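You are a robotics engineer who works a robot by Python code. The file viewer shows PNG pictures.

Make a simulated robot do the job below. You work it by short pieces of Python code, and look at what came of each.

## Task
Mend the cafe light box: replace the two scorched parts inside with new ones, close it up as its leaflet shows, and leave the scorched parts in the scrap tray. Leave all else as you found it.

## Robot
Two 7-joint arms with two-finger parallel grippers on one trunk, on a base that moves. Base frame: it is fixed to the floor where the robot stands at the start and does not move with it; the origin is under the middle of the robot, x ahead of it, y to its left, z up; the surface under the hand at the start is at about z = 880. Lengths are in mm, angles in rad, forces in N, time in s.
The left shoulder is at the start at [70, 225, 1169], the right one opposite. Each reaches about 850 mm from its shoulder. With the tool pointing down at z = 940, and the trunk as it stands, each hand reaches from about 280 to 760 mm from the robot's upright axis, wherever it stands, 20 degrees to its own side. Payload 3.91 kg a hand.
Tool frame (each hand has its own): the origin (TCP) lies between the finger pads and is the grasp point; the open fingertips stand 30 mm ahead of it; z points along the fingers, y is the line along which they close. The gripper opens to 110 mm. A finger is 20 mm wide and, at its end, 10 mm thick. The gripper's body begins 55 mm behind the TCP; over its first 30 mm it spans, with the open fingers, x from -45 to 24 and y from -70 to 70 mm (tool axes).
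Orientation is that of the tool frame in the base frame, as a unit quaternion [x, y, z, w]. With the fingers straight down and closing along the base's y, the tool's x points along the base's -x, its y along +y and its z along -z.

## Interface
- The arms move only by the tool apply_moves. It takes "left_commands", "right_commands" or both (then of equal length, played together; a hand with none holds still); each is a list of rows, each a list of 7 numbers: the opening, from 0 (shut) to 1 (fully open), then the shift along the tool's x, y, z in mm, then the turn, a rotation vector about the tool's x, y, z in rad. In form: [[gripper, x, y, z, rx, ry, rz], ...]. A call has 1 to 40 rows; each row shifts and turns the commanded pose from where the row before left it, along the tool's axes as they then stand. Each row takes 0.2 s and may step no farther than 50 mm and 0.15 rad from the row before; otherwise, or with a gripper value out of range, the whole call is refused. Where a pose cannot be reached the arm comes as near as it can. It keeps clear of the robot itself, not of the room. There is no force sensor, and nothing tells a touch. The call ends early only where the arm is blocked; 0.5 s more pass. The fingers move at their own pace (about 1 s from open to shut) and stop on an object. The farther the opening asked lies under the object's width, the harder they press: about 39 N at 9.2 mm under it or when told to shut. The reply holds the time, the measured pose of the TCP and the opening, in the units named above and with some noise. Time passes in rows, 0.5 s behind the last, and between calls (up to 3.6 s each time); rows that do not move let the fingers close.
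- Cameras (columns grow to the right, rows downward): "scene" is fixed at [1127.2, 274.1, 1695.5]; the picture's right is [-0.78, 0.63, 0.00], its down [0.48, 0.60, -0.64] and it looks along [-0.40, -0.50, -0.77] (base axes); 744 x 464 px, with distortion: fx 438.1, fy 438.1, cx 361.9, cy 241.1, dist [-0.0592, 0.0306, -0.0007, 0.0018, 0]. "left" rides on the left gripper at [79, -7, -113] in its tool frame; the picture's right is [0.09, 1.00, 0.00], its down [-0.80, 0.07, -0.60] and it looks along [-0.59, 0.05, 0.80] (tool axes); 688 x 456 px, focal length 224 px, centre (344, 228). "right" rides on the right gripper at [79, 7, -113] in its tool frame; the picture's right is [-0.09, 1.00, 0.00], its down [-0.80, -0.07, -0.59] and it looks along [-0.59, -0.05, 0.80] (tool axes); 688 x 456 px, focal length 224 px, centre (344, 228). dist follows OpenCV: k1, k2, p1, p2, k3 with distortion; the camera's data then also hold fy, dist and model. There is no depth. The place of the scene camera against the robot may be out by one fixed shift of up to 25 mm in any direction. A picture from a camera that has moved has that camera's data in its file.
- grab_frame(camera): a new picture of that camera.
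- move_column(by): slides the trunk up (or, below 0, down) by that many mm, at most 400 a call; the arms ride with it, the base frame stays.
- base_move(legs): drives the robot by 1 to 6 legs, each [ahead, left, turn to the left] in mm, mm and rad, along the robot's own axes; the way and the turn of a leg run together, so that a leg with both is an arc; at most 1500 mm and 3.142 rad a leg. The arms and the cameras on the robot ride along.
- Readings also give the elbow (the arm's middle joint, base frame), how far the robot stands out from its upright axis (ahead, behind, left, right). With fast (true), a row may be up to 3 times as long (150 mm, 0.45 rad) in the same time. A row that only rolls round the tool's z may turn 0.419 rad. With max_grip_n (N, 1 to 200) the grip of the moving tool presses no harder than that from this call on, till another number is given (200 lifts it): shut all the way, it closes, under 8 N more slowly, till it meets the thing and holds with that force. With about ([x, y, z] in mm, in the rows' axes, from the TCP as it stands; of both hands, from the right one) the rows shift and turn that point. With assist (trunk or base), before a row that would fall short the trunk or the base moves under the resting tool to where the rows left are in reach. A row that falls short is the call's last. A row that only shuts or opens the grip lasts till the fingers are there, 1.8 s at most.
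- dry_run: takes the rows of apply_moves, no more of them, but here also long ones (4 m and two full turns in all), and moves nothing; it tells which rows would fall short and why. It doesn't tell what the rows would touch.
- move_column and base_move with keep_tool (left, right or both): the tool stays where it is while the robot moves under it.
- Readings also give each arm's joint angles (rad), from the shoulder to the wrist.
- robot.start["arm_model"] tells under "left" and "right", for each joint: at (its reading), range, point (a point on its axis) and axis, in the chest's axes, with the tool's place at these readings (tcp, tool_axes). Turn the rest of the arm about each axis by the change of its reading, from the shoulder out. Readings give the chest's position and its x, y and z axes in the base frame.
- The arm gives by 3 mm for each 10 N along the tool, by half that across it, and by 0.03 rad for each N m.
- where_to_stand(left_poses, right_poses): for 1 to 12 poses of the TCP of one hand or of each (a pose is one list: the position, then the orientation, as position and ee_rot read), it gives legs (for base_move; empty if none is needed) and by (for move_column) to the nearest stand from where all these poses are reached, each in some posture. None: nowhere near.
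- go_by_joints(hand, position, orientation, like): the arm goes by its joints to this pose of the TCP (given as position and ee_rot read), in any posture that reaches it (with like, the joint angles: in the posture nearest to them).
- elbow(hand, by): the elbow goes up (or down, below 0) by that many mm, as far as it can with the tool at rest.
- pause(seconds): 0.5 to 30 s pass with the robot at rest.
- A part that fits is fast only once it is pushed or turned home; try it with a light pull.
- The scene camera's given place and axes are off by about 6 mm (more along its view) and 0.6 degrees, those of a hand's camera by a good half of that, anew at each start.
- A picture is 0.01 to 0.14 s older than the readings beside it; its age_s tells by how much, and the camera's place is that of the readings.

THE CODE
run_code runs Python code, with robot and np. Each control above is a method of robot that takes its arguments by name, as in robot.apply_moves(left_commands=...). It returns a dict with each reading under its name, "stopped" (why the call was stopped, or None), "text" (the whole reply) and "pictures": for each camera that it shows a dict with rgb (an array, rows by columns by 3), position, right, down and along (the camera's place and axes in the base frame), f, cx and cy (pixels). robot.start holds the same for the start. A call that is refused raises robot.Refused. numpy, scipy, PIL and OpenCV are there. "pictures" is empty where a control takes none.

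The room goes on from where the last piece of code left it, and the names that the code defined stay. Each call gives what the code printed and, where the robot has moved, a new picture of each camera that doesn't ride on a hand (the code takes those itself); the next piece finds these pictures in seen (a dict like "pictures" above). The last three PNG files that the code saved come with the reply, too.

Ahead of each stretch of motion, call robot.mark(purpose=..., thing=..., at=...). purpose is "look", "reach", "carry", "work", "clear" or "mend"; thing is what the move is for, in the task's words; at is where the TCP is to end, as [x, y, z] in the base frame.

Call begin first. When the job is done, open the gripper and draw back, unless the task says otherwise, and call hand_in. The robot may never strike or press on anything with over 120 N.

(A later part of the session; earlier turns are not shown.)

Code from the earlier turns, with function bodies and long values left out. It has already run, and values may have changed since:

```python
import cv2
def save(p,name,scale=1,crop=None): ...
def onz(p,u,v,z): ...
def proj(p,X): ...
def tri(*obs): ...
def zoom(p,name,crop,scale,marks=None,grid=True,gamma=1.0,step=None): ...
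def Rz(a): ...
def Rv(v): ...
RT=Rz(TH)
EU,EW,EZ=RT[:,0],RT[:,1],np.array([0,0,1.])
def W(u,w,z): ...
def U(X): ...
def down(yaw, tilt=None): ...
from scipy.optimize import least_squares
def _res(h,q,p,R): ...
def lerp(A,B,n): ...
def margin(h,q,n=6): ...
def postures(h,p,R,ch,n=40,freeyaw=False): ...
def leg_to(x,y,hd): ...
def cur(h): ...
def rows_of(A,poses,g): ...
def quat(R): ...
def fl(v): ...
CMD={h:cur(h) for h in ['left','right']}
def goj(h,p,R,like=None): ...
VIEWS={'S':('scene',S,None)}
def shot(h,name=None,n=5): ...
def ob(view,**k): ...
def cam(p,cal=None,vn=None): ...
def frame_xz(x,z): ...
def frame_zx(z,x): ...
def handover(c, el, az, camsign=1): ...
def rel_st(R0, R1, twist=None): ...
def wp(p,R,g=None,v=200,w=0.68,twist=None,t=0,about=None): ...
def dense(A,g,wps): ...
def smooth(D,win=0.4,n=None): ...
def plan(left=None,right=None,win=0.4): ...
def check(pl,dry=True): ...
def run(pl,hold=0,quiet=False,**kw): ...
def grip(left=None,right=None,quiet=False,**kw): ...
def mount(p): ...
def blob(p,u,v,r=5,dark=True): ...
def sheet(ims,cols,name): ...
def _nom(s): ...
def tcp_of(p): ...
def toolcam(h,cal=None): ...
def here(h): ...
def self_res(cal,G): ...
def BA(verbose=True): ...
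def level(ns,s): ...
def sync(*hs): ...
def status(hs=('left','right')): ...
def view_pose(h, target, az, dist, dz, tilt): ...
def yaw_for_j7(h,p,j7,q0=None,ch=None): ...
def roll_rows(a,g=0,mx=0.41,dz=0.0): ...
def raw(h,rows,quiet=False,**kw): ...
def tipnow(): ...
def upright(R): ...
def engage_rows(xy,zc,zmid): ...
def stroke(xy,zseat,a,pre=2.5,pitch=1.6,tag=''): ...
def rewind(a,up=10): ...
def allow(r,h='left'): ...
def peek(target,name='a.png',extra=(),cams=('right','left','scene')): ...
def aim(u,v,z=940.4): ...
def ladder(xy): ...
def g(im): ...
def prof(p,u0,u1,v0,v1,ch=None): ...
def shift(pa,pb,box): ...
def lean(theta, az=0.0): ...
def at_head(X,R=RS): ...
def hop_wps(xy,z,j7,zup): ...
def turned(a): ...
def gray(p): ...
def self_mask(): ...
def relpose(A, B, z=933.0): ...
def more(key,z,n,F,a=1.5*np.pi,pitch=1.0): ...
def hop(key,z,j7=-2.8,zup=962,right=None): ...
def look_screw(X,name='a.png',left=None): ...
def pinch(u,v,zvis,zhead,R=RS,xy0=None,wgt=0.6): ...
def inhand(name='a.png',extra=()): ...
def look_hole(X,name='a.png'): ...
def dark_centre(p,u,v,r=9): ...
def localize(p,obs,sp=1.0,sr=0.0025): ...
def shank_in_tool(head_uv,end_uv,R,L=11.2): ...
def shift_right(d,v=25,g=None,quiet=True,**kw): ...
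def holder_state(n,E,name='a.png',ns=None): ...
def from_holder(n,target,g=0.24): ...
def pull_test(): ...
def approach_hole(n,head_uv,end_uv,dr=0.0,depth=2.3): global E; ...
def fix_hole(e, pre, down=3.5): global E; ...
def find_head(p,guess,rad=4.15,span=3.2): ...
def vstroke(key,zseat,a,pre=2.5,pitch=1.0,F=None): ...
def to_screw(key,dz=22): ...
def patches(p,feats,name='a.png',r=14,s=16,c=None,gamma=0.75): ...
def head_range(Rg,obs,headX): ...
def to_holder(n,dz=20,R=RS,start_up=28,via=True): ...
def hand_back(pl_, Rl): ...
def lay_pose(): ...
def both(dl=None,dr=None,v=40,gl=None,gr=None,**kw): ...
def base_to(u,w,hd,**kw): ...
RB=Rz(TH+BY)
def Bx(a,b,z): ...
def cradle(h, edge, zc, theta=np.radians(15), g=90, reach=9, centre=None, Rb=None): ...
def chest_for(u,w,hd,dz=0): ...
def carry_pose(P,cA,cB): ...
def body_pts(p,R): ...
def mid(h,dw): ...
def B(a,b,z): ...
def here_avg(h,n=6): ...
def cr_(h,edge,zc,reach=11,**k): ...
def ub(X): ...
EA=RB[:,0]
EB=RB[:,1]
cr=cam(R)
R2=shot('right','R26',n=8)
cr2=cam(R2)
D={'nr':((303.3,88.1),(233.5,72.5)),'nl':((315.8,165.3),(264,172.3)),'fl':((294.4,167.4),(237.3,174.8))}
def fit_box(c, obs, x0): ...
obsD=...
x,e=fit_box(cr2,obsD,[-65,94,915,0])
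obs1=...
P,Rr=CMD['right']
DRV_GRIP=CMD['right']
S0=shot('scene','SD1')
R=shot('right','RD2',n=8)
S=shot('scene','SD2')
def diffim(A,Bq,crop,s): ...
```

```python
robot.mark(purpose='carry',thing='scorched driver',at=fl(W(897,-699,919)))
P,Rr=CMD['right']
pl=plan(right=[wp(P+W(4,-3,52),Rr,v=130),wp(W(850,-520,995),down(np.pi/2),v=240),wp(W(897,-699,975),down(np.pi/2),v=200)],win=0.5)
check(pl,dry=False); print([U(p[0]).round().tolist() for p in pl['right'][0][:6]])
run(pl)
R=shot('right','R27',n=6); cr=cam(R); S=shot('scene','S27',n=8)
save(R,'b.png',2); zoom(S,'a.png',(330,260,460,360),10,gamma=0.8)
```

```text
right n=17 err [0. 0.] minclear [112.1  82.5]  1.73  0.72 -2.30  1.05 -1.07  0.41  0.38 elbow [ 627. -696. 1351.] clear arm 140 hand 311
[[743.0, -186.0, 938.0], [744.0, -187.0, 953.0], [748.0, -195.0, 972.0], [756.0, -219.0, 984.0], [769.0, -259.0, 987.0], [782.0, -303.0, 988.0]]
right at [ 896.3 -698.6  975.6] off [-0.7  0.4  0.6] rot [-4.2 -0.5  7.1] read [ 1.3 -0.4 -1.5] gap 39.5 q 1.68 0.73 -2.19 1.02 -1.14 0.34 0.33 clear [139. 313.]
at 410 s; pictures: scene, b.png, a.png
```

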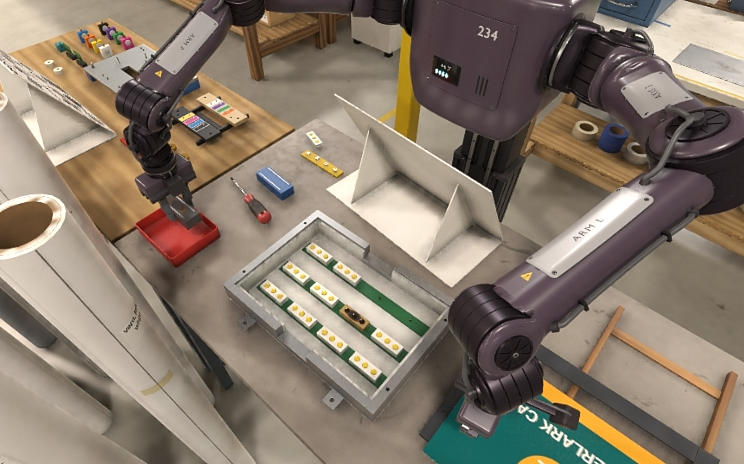

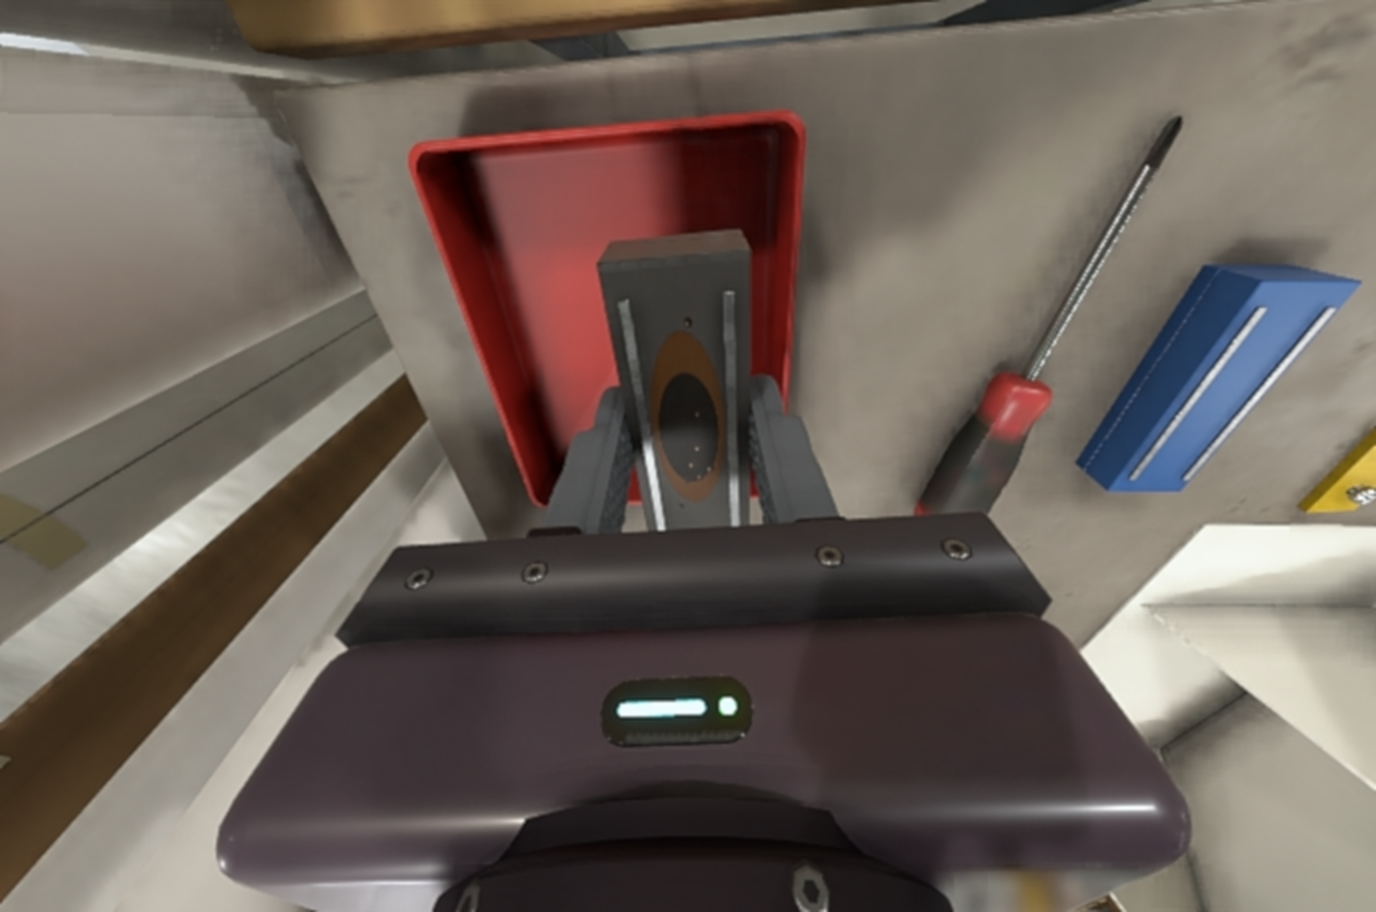

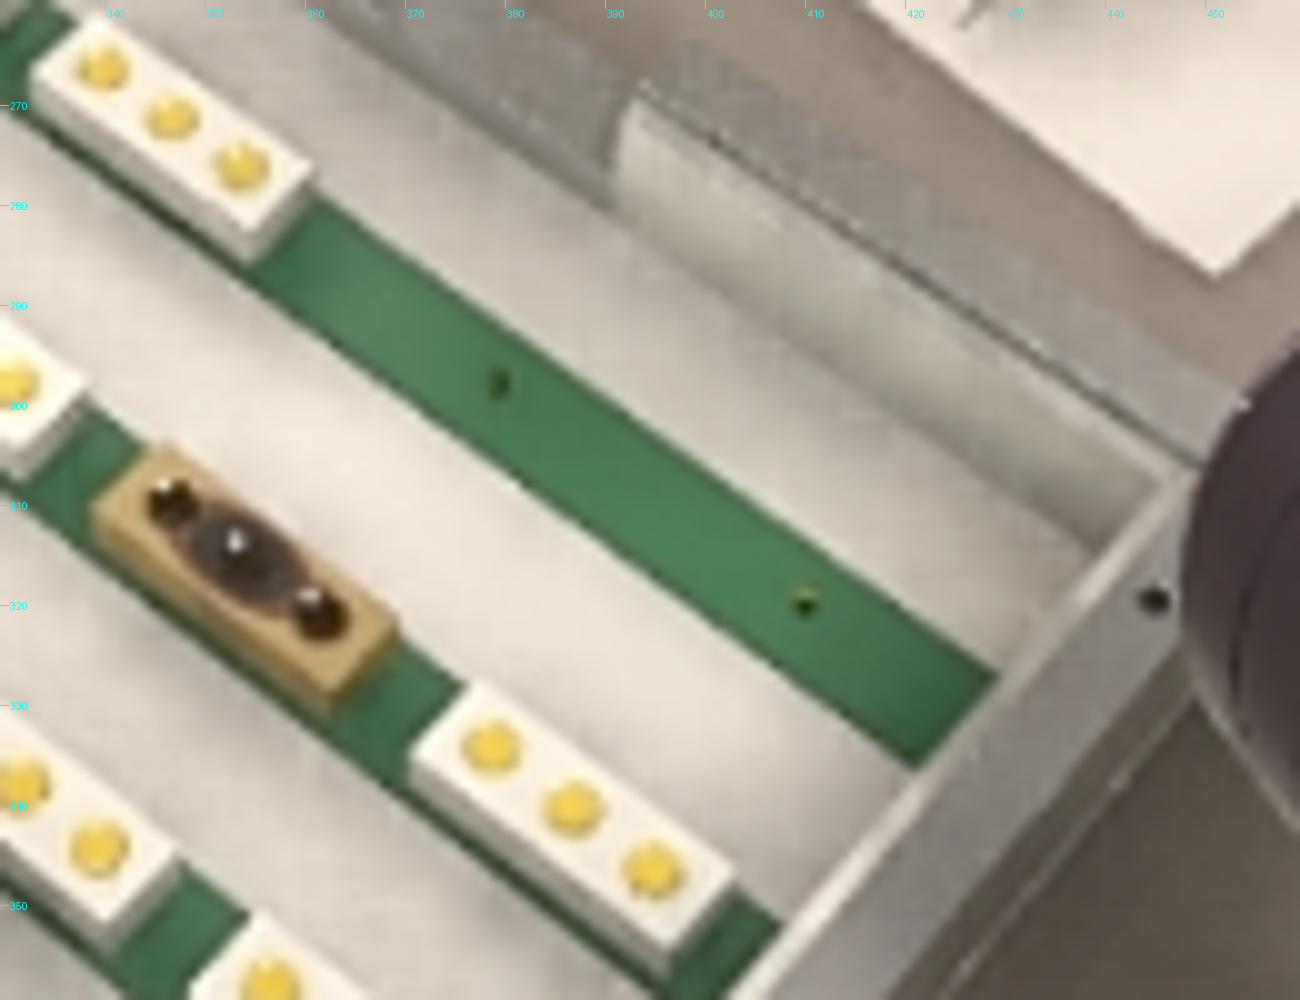

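```python
csS=cam(VIEWS['SS5'])
for k,a,b in [('nr',(400.5,57),(179,195.8)),('fr',(206,73),(135,223.3)),('fl',(269,252),(171,258))]:
    X,e=tri((cr,*a),(csS,*b)); print(k,U(X),e)
for z in (914,918,922): print(z,[U(onz(cr,u,v,z)).round(1) for u,v in [(398,100),(394,170),(300,68),(230,130),(255,205),(316,248)]])
sheet([zoom(R,None,(190,40,420,270),4,gamma=0.7),zoom(R,None,(525,115,688,260),6,gamma=0.8)],2,'a.png')
```

```text
nr [ 856.  -780.   915.7] [0.4, 0.4]
fr [ 978.5 -781.1  915.6] [0.2, 0.2]
fl [ 979.9 -627.5  916.6] [0.7, 0.7]
914 [array([ 855.3, -756.5,  914. ]), array([ 855.2, -706.3,  914. ]), array([ 918.7, -779.2,  914. ]), array([ 977.1, -746.5,  914. ]), array([ 978.7, -682.7,  914. ]), array([ 931.5, -627.1,  914. ])]
918 [array([ 856.1, -757. ,  918. ]), array([ 856., -708.,  918.]), array([ 918. , -779.2,  918. ]), array([ 975.2, -747.2,  918. ]), array([ 976.7, -684.9,  918. ]), array([ 930.6, -630.6,  918. ])]
922 [array([ 856.9, -757.5,  922. ]), array([ 856.8, -709.7,  922. ]), array([ 917.4, -779.2,  922. ]), array([ 973.2, -748. ,  922. ]), array([ 974.7, -687.1,  922. ]), array([ 929.6, -634.1,  922. ])]
at 410 s; pictures: a.png
```

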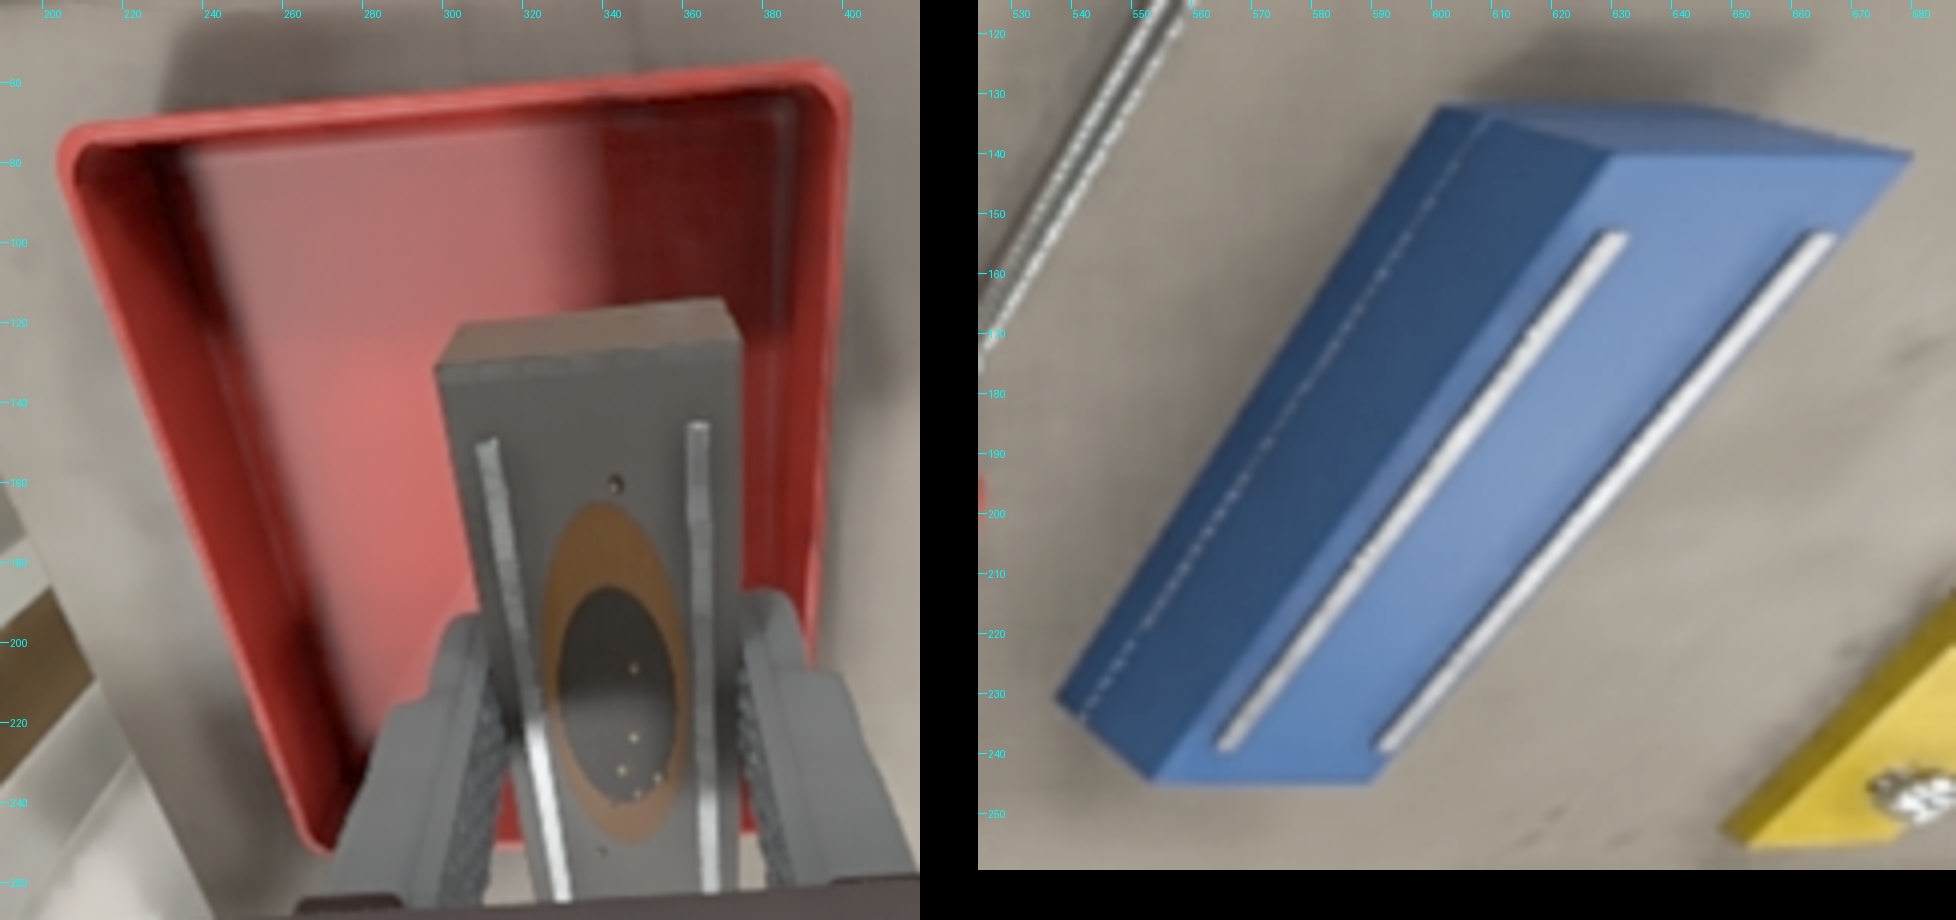

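```python
Rr=down(np.pi/2-0.005)
run(plan(right=[wp(W(899,-704,955),Rr,v=90),wp(W(899,-704,930),Rr,v=70),wp(W(899,-704,918.5),Rr,v=25)]))
R=shot('right','R28',n=4)
zoom(R,'a.png',(150,0,460,270),5,gamma=0.7)
def inpx(h,X): return proj(toolcam(h),X)
csp=cam(VIEWS['R27'])
obsN=[((20,-55,0),(630.2,139.6)),((-20,-55,0),(680.3,140)),((20,55,0),(554,245)),((-20,55,0),(589.8,245.2))]
x,e=fit_box(csp,obsN,[-155,-380,907,-0.09]); print(x.round(3),e,U(B(*x[:3])))
```

```text
right at [ 900.4 -704.2  918.8] off [ 1.4 -0.2  0.3] rot [-1.   1.6  1.8] read [ 1.4  1.6 -1.5] gap 39.5 q 1.56 0.67 -2.18 0.89 -1.06 0.36 0.31 clear [115. 331.]
[-162.3 -377.1  904.4   -0.1] 0.6009986871628143 [ 651.4 -656.7  904.4]
at 412 s; pictures: scene, a.png
```

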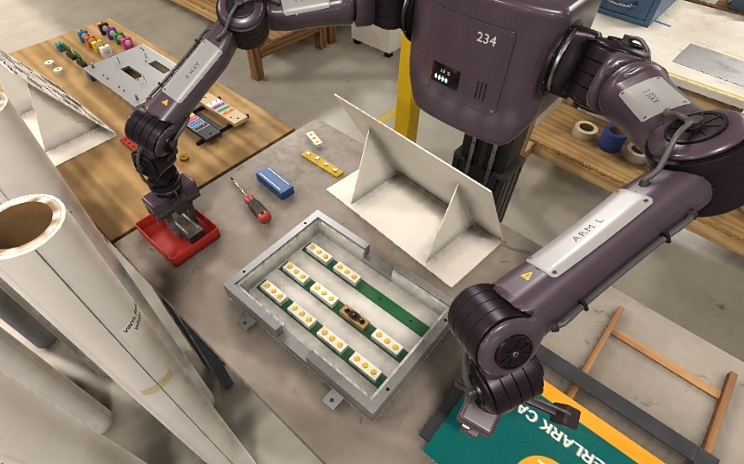

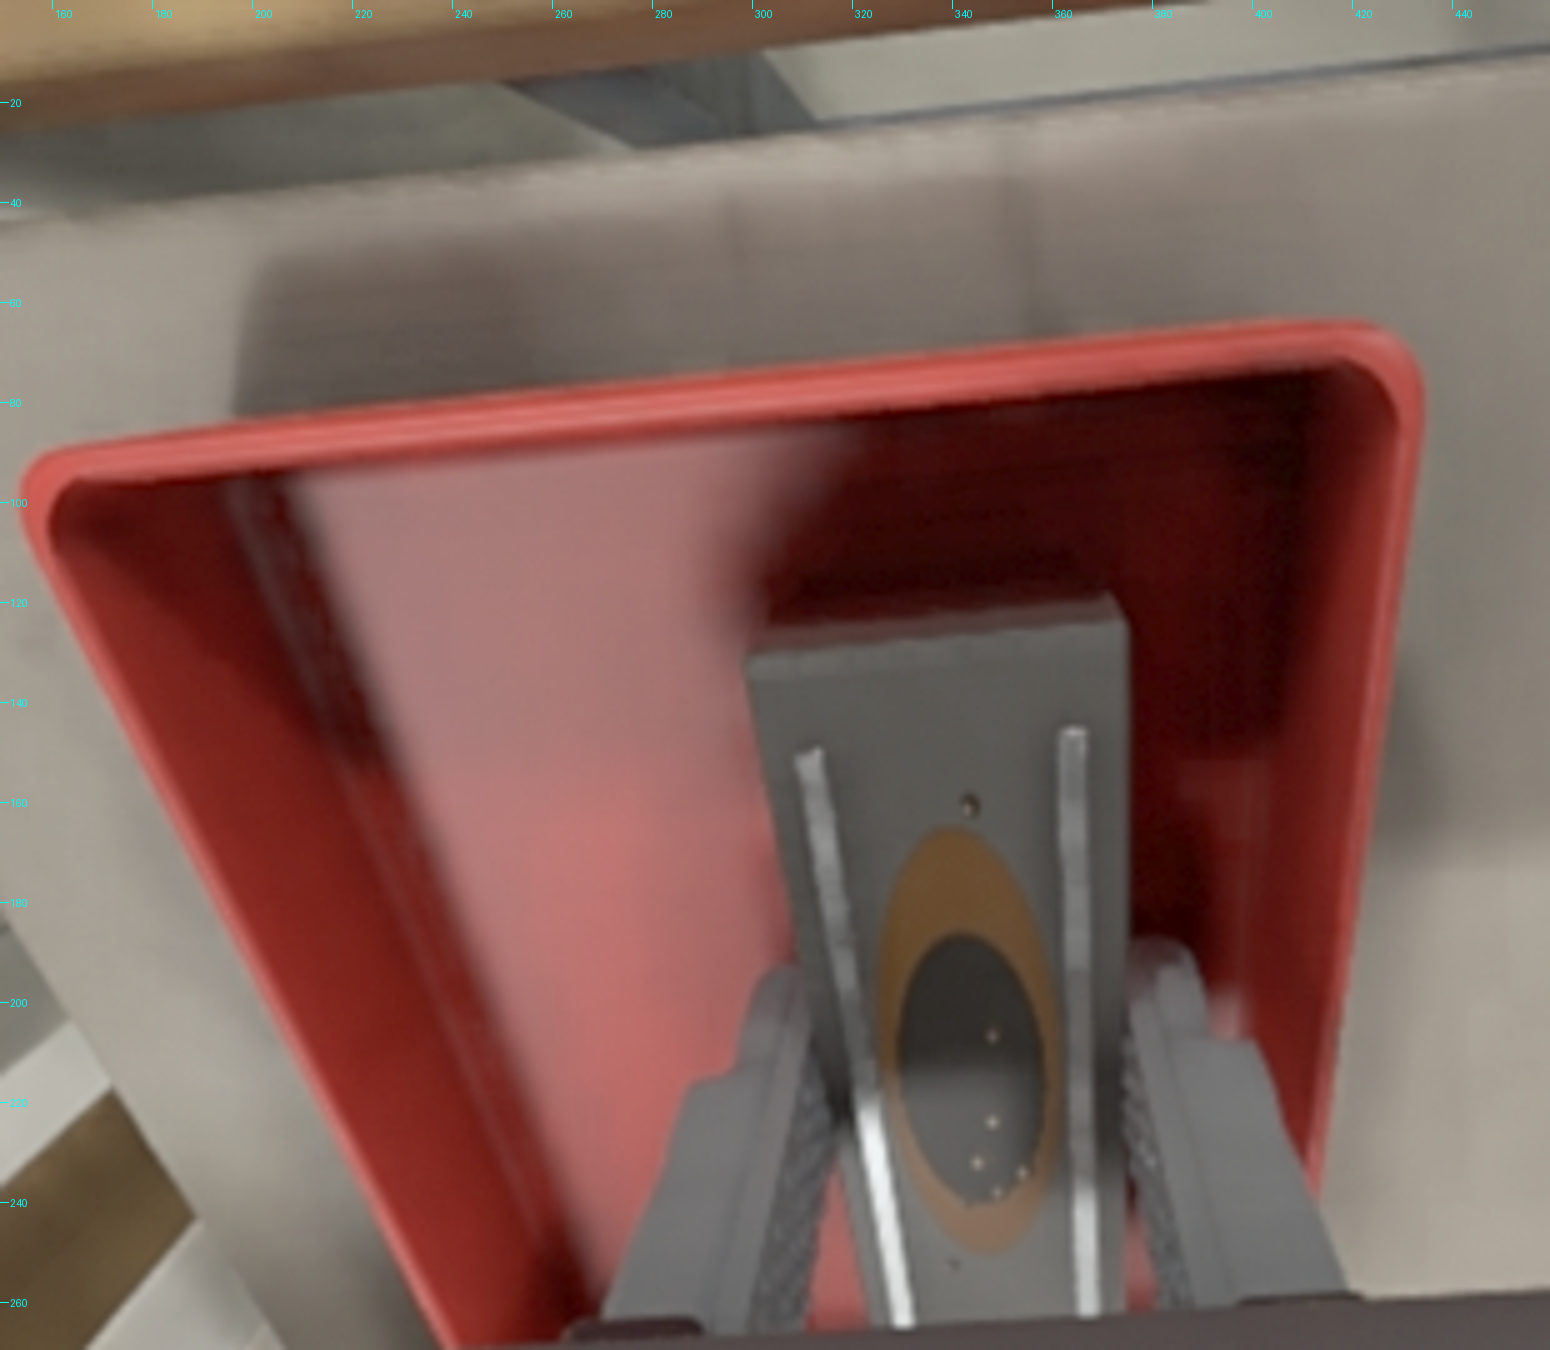

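```python
robot.mark(purpose='clear',thing='scorched driver',at=fl(CMD['right'][0]+EZ*50))
grip(right=0.425,quiet=True)
robot.mark(purpose='reach',thing='new driver',at=fl(W(653,-657.5,916)))
P,Rr=CMD['right']; RN=down(np.pi/2-0.083)
pl=plan(right=[wp(P+EZ*48,Rr,v=120),wp(W(700,-666,975),RN,v=240,g=0.56),wp(W(653,-657.5,950),RN,v=130)],win=0.4)
pl['right'][1][:3]=[0.425]*3
check(pl,dry=False); print([U(p[0]).round().tolist() for p in pl['right'][0][:5]],pl['right'][1])
run(pl)
R=shot('right','R29',n=8); cr=cam(R)
zoom(R,'a.png',(260,70,420,265),7,gamma=0.8,step=10)
```

```text
right n=11 err [0. 0.] minclear [115.2 100.6]  1.80  1.49 -2.20  2.10 -1.21 -0.18  0.64 elbow [ 433. -809. 1316.] clear arm 115 hand 101
[[899.0, -704.0, 924.0], [899.0, -704.0, 941.0], [890.0, -702.0, 959.0], [862.0, -697.0, 968.0], [819.0, -689.0, 970.0]] [0.425, 0.425, 0.425, np.float64(0.56), np.float64(0.56), np.float64(0.56), np.float64(0.56), np.float64(0.56), np.float64(0.56), np.float64(0.56), np.float64(0.56)]
right at [ 653.1 -657.   949.9] off [ 0.1  0.5 -0.1] rot [ 4.1 -1.9 -0.9] read [ 1.5 -1.2 -1.9] gap 61.6 q 1.75 1.48 -2.14 2.08 -1.21 -0.17 0.64 clear [119. 104.]
at 416 s; pictures: scene, a.png
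```

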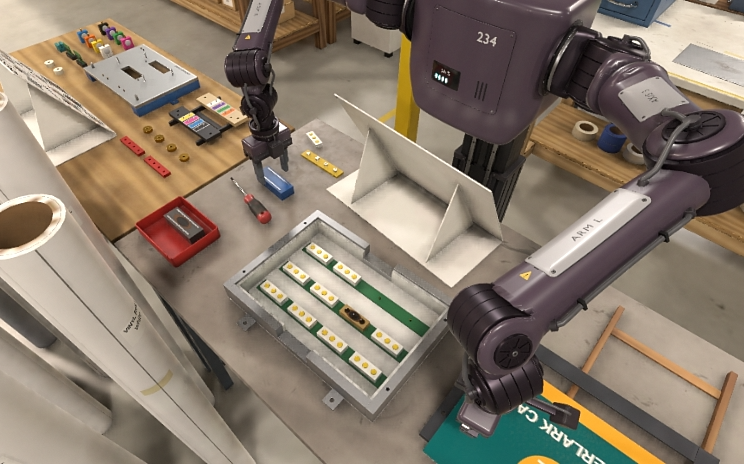

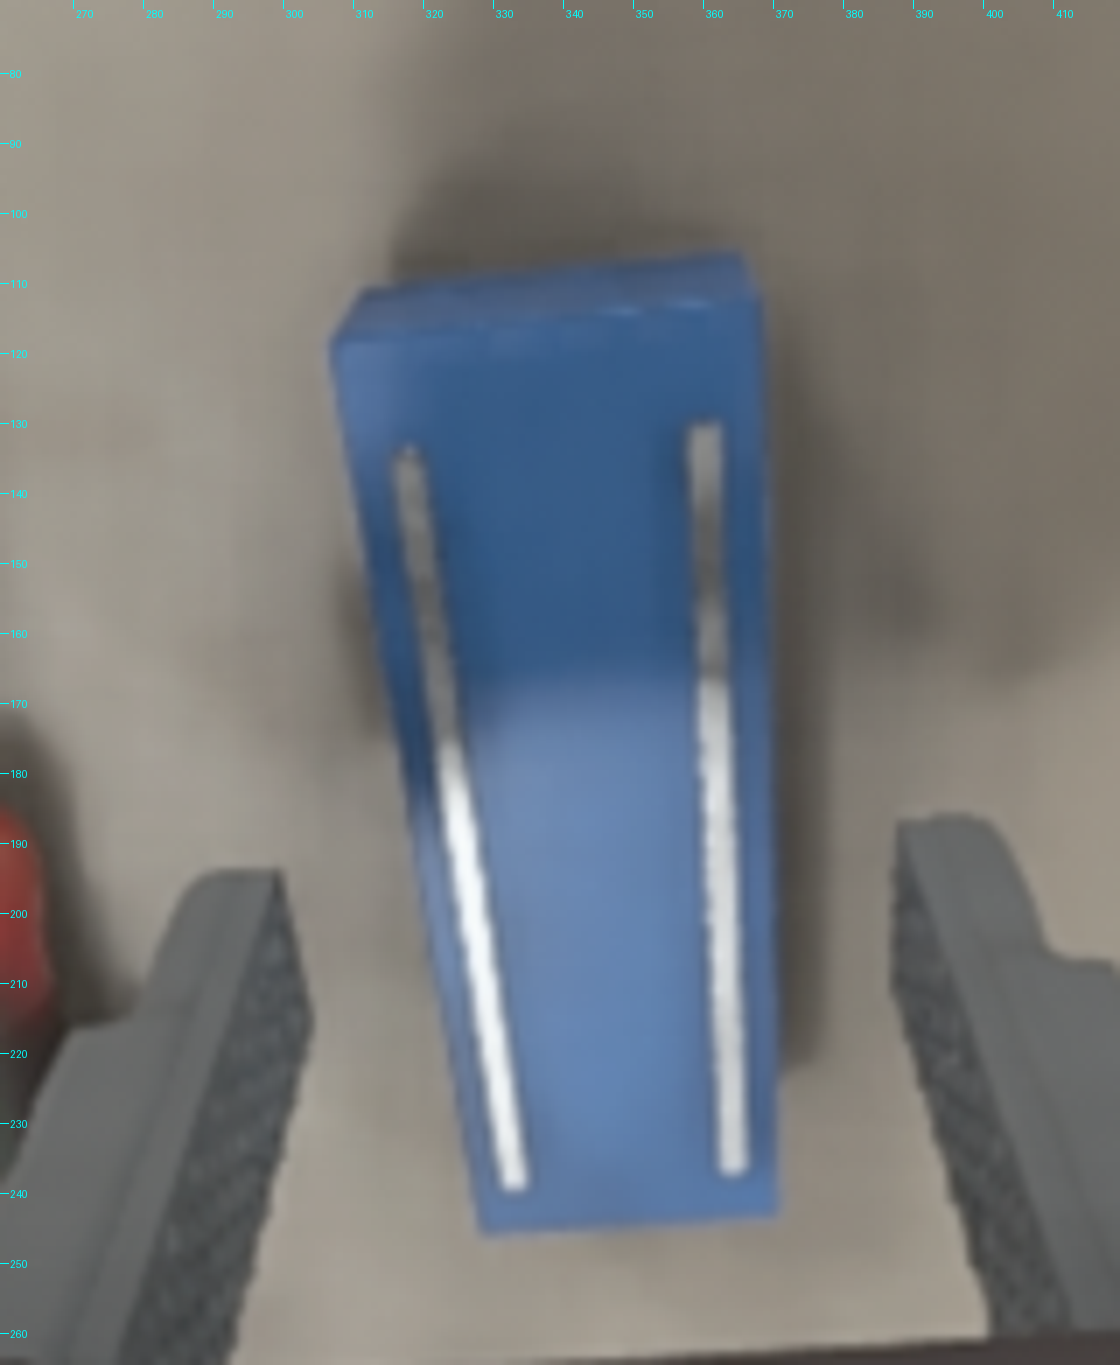

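```python
TC=toolcam('right')
def fit_tool(obs,x0=(0,0,20,0),free_tilt=False):
    # part's top-centre in the tool frame; local a,b,z = tool y.., see Mloc
    def f(x):
        Rl=Mloc@Rz(x[3])@(Rv([x[4],x[5],0]) if free_tilt else np.eye(3))
        return np.concatenate([proj(TC,np.array(x[:3])+Rl@np.array(P,float))-np.array(uv) for P,uv in obs])
    s=least_squares(f,list(x0)+([0,0] if free_tilt else [])); return s.x,np.abs(s.fun).max()
Mloc=down(np.pi/2).T@RT
print(Mloc.round(2))
np.set_printoptions(precision=3)
old=[((20,-55,0),(306.7,116.2)),((-20,-55,0),(370.4,110.3)),((20,55,0),(328.3,248.3)),((-20,55,0),(371.3,245.3))]
new=[((20,-55,0),(306.5,117.7)),((-20,-55,0),(368.3,111.5)),((20,55,0),(328.2,246.0)),((-20,55,0),(370.7,243.1))]
xo,e=fit_tool(old); print('old hover',xo,e)
xn,e=fit_tool(new); print('new hover',xn,e)
np.set_printoptions(precision=1)
```

```text
[[-0. -1.  0.]
 [-1.  0.  0.]
 [ 0.  0. -1.]]
old hover [ 1.051  0.489 40.177 -0.004] 0.43738266222680977
new hover [-0.412 -0.161 44.892  0.002] 0.2237844907178328
at 416 s; pictures: none, as the robot has not moved
```

```python
P,Rr=CMD['right']
run(plan(right=[wp(P+Rr@np.array([-0.36,-0.16,34.7]),Rr,v=65)]),quiet=True)
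grip(right=0)
robot.mark(purpose='carry',thing='new driver',at=fl(DRV_GRIP[0]))
P,Rr=CMD['right']; Pd,Rd=DRV_GRIP
pl=plan(right=[wp(P+W(3,0,50),Rr,v=130),wp(W(735,-560,995),Rd,v=220),wp(Pd+W(8,-25,68),Rd,v=240),wp(Pd+EZ*50,Rd,v=120),wp(Pd+EZ*14,Rd,v=80)],win=0.4)
check(pl,dry=False); print([U(p[0]).round().tolist() for p in pl['right'][0]])
```

```text
right at [ 655.  -657.7  914.9] off [ 1.8 -0.6 -0.4] rot [ 1.  -3.1  0.4] read [-0.5 -0.2 -0.8] gap 39.6 q 1.66 1.43 -2.17 2.03 -1.09 -0.21 0.62 clear [122. 118.]
right n=18 err [0. 0.] minclear [100.2  82.4]  1.53 -0.15 -1.91  1.30 -1.23  0.05  1.45 elbow [ 686. -450. 1297.] clear arm 100 hand 82
[[654.0, -657.0, 922.0], [655.0, -657.0, 941.0], [663.0, -649.0, 962.0], [683.0, -624.0, 975.0], [709.0, -592.0, 985.0], [729.0, -555.0, 993.0], [737.0, -512.0, 995.0], [739.0, -464.0, 994.0], [741.0, -417.0, 994.0], [744.0, -369.0, 994.0], [746.0, -321.0, 994.0], [748.0, -274.0, 993.0], [749.0, -230.0, 992.0], [747.0, -200.0, 984.0], [744.0, -188.0, 970.0], [743.0, -186.0, 955.0], [743.0, -186.0, 943.0], [743.0, -186.0, 939.0]]
at 418 s; pictures: scene
```

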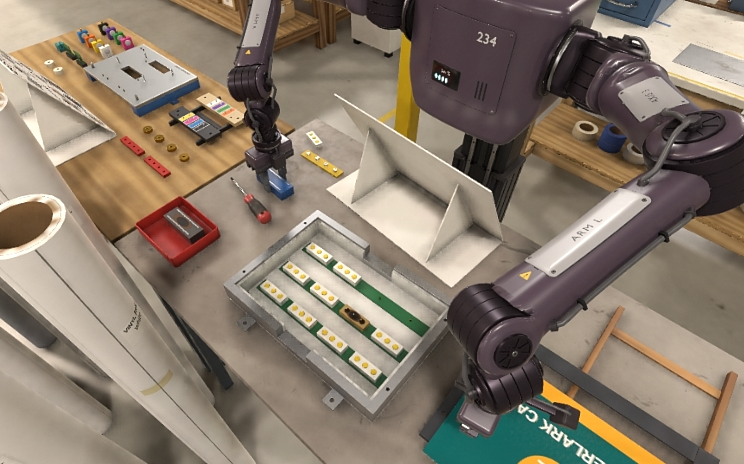

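```python
pl=plan(right=[wp(P+W(3,0,50),Rr,v=130),wp(W(735,-560,995),Rd,v=220),wp(Pd+W(8,-25,68),Rd,v=240),wp(Pd+EZ*50,Rd,v=120),wp(Pd+EZ*8,Rd,v=75)],win=0.4)
run(pl)
R=shot('right','RD3',n=8)
sheet([zoom(VIEWS['RD2'],None,(230,0,460,265),4,gamma=0.7,step=20),zoom(R,None,(230,0,460,265),4,gamma=0.7,step=20)],2,'a.png')
def gray(p): return cv2.GaussianBlur(cv2.cvtColor(p['rgb'],cv2.COLOR_RGB2GRAY).astype(np.float32),(0,0),0.7)
def edge(p):
    g=np.log(gray(p)+15); return np.hypot(cv2.Sobel(g,cv2.CV_32F,1,0),cv2.Sobel(g,cv2.CV_32F,0,1))
def overlay(A,Bq,crop,s,name=None):
    a,b=edge(A),edge(Bq); f=lambda x:np.clip(x*330,0,255).astype(np.uint8)
    return zoom(dict(rgb=np.dstack([f(a),f(b),f(b)])),name,crop,s)
overlay(VIEWS['RD2'],R,(200,0,480,265),6,'b.png')
```

```text
right at [ 741.6 -185.5  931.1] off [-1.1  0.3 -1.9] rot [ 1.6 -5.   3.2] read [ 0.  -1.7 -0.8] gap 39.6 q 1.53 -0.15 -1.97 1.31 -1.18 0.05 1.46 clear [107.  82.]
at 423 s; pictures: scene, a.png, b.png
```

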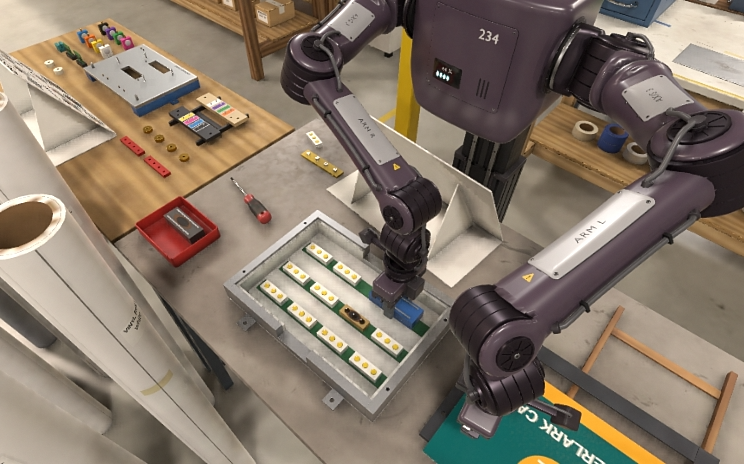

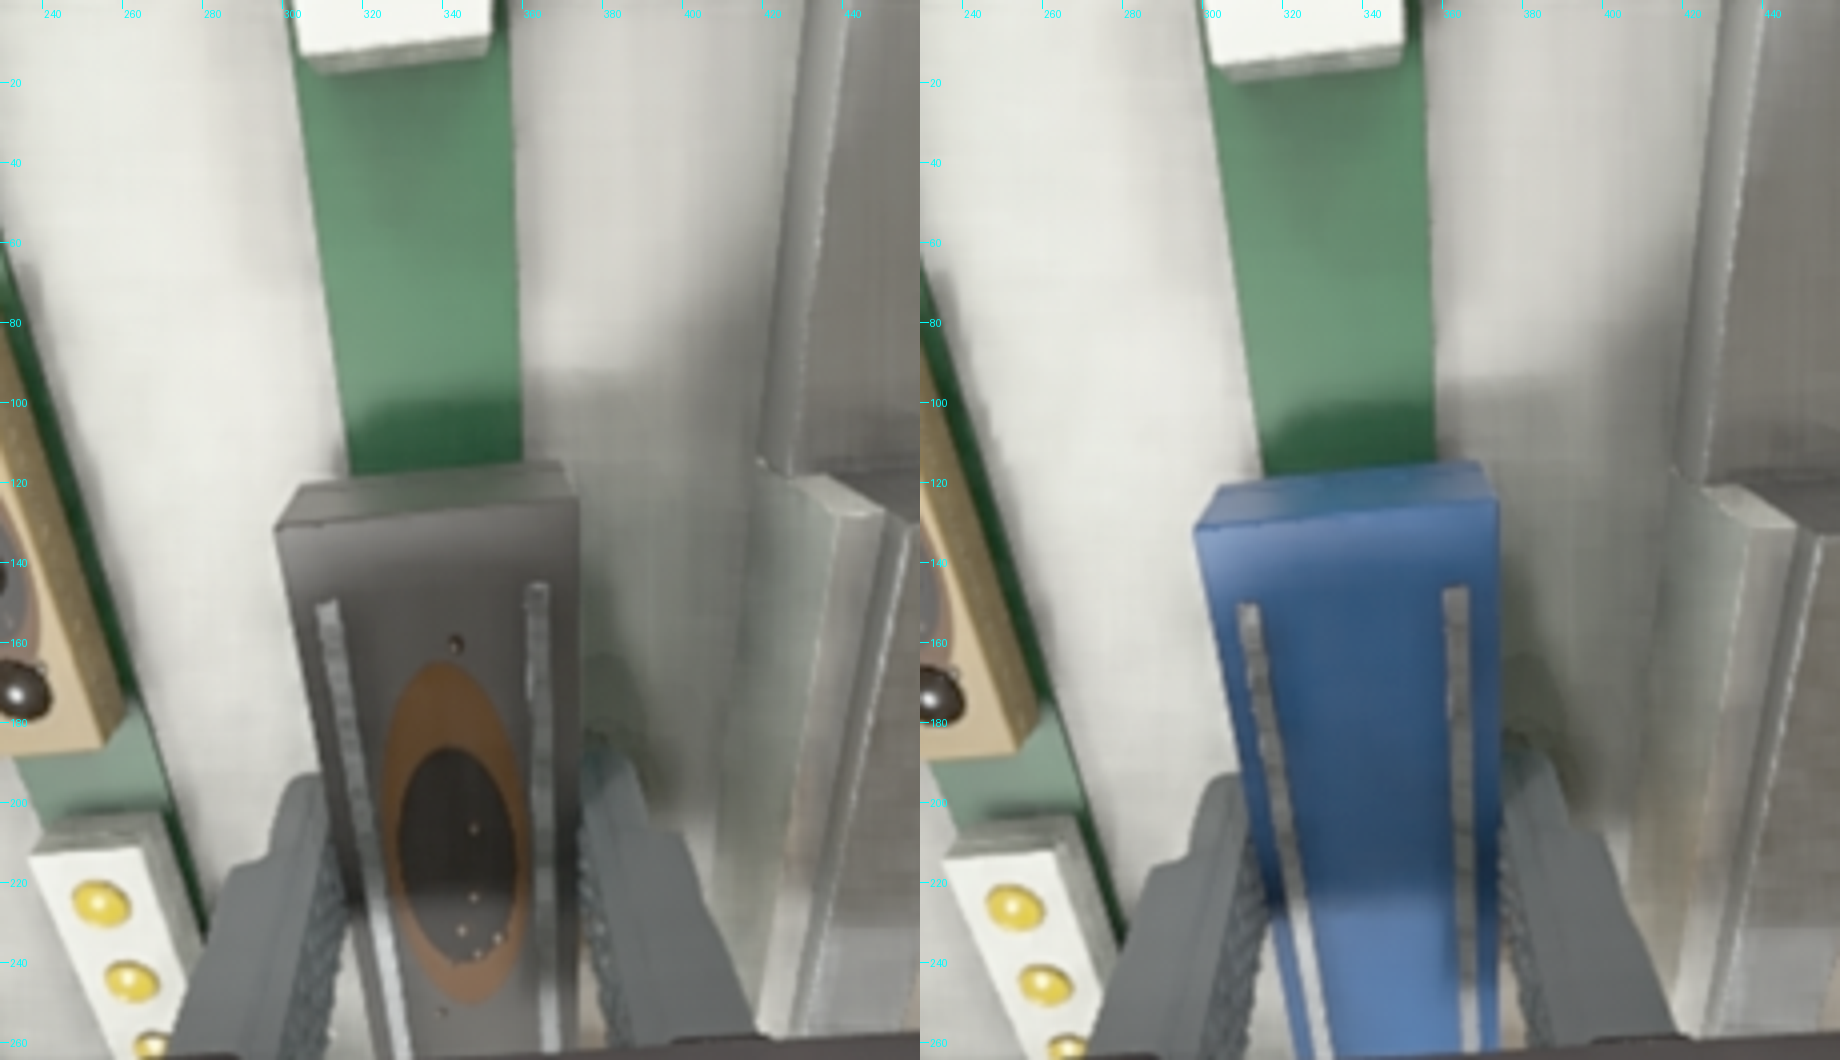

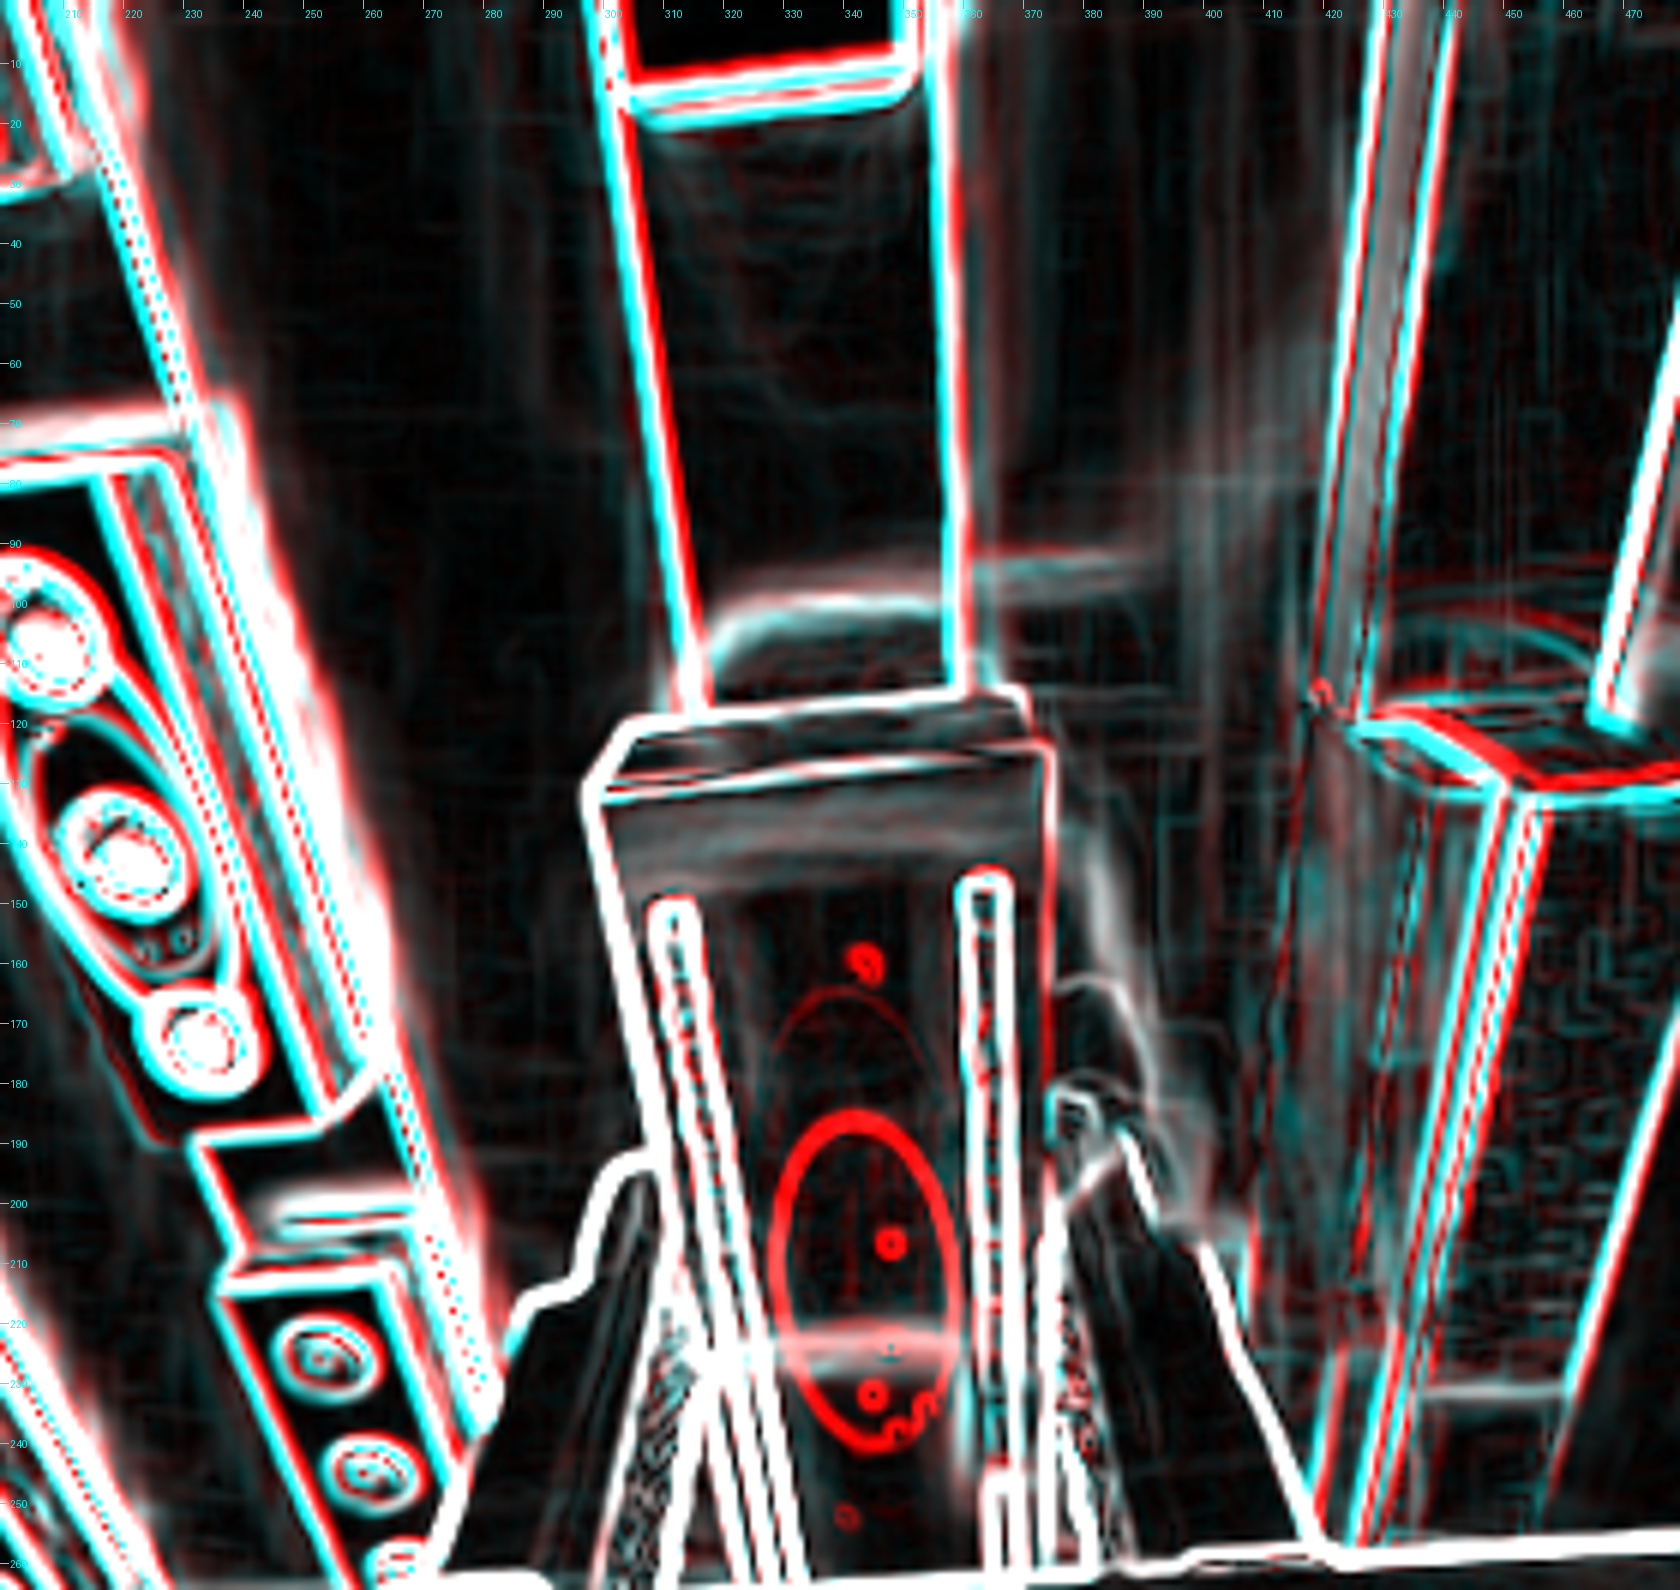

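```python
def track(A,Bq,pts,win=13):
    ga=cv2.cvtColor(A['rgb'],cv2.COLOR_RGB2GRAY).astype(float); gb=cv2.cvtColor(Bq['rgb'],cv2.COLOR_RGB2GRAY).astype(float)
    gb=gb*ga[:255].mean()/gb[:255].mean()
    p0=np.array(pts,np.float32).reshape(-1,1,2)
    p1,st,er=cv2.calcOpticalFlowPyrLK(ga.astype(np.uint8),np.clip(gb,0,255).astype(np.uint8),p0,None,winSize=(win,win),maxLevel=2,criteria=(3,50,0.003))
    return p1.reshape(-1,2)
def lenses(p,dark=False):
    a=p['rgb'].astype(float); y=np.clip(((a[...,0]+a[...,1])/2-a[...,2]-45)/50,0,1); y[262:]=0
    n,lab,st,ce=cv2.connectedComponentsWithStats((y>0.5).astype(np.uint8)); out=[]
    for i in range(1,n):
        x0,y0,w,h,ar=st[i]
        if ar<25 or ar>1500 or y0<1 or y0+h>260 or x0<1 or x0+w>686: continue
        c=max(cv2.findContours((lab==i).astype(np.uint8),cv2.RETR_EXTERNAL,cv2.CHAIN_APPROX_NONE)[0],key=len)
        m=np.zeros(lab.shape,np.uint8); cv2.fillConvexPoly(m,cv2.convexHull(c),1); inner=cv2.erode(m,np.ones((3,3),np.uint8)); outer=cv2.dilate(m,np.ones((3,3),np.uint8))
        wt=np.maximum(inner,y*outer); yy,xx=np.mgrid[:lab.shape[0],:lab.shape[1]]
        if ar/ max(1,m.sum())>0.7 and 0.4<w/h<2.5: out.append(((wt*xx).sum()/wt.sum(),(wt*yy).sum()/wt.sum(),wt.sum()))
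    return np.array(out)
for k in ('R25','RD1','RD3'):
    c=cam(VIEWS[k]); print(k)
    for u,v,ar in lenses(VIEWS[k]): print('  ',round(u,1),round(v,1),round(ar),ub(onz(c,u,v,901.5)))
save(R,'a.png',2)
```

```text
R25
   381.7 25.7 267 [-65.6 -19.  901.5]
   279.7 37.0 250 [  7.4 -18.9 901.5]
   190.1 47.0 228 [ 74.2 -18.8 901.5]
   215.8 113.9 142 [ 74.2  25.7 901.5]
   225.3 138.6 116 [ 74.3  45.9 901.5]
   233.7 160.4 95 [ 74.3  66.2 901.5]
   310.4 196.1 68 [  7.6 110.7 901.5]
   249.2 200.9 66 [ 74.3 110.8 901.5]
   313.7 212.3 56 [  7.4 131.2 901.5]
   255.1 216.5 53 [ 74.5 131.2 901.5]
   316.7 227.0 44 [  7.3 151.8 901.5]
   260.1 230.7 38 [ 75.1 151.5 901.5]
RD1
   81.8 119.0 365 [ 73.3  25.5 901.5]
   107.6 155.3 275 [ 73.3  45.6 901.5]
   129.3 186.0 207 [ 73.5  65.8 901.5]
   250.8 232.3 127 [  6.7 110.1 901.5]
   166.7 238.2 120 [ 73.4 110.2 901.5]
   258.8 252.1 97 [  6.9 130.5 901.5]
RD3
   93.3 116.0 324 [ 74.8  25.8 901.5]
   117.1 151.1 244 [ 74.9  46.2 901.5]
   137.0 180.7 186 [ 75.   66.5 901.5]
   253.1 226.7 119 [  7.5 111.1 901.5]
   172.0 232.0 115 [ 74.8 111.4 901.5]
   260.8 246.2 91 [  7.6 131.7 901.5]
   184.5 250.7 89 [ 75.  131.9 901.5]
at 423 s; pictures: a.png
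```

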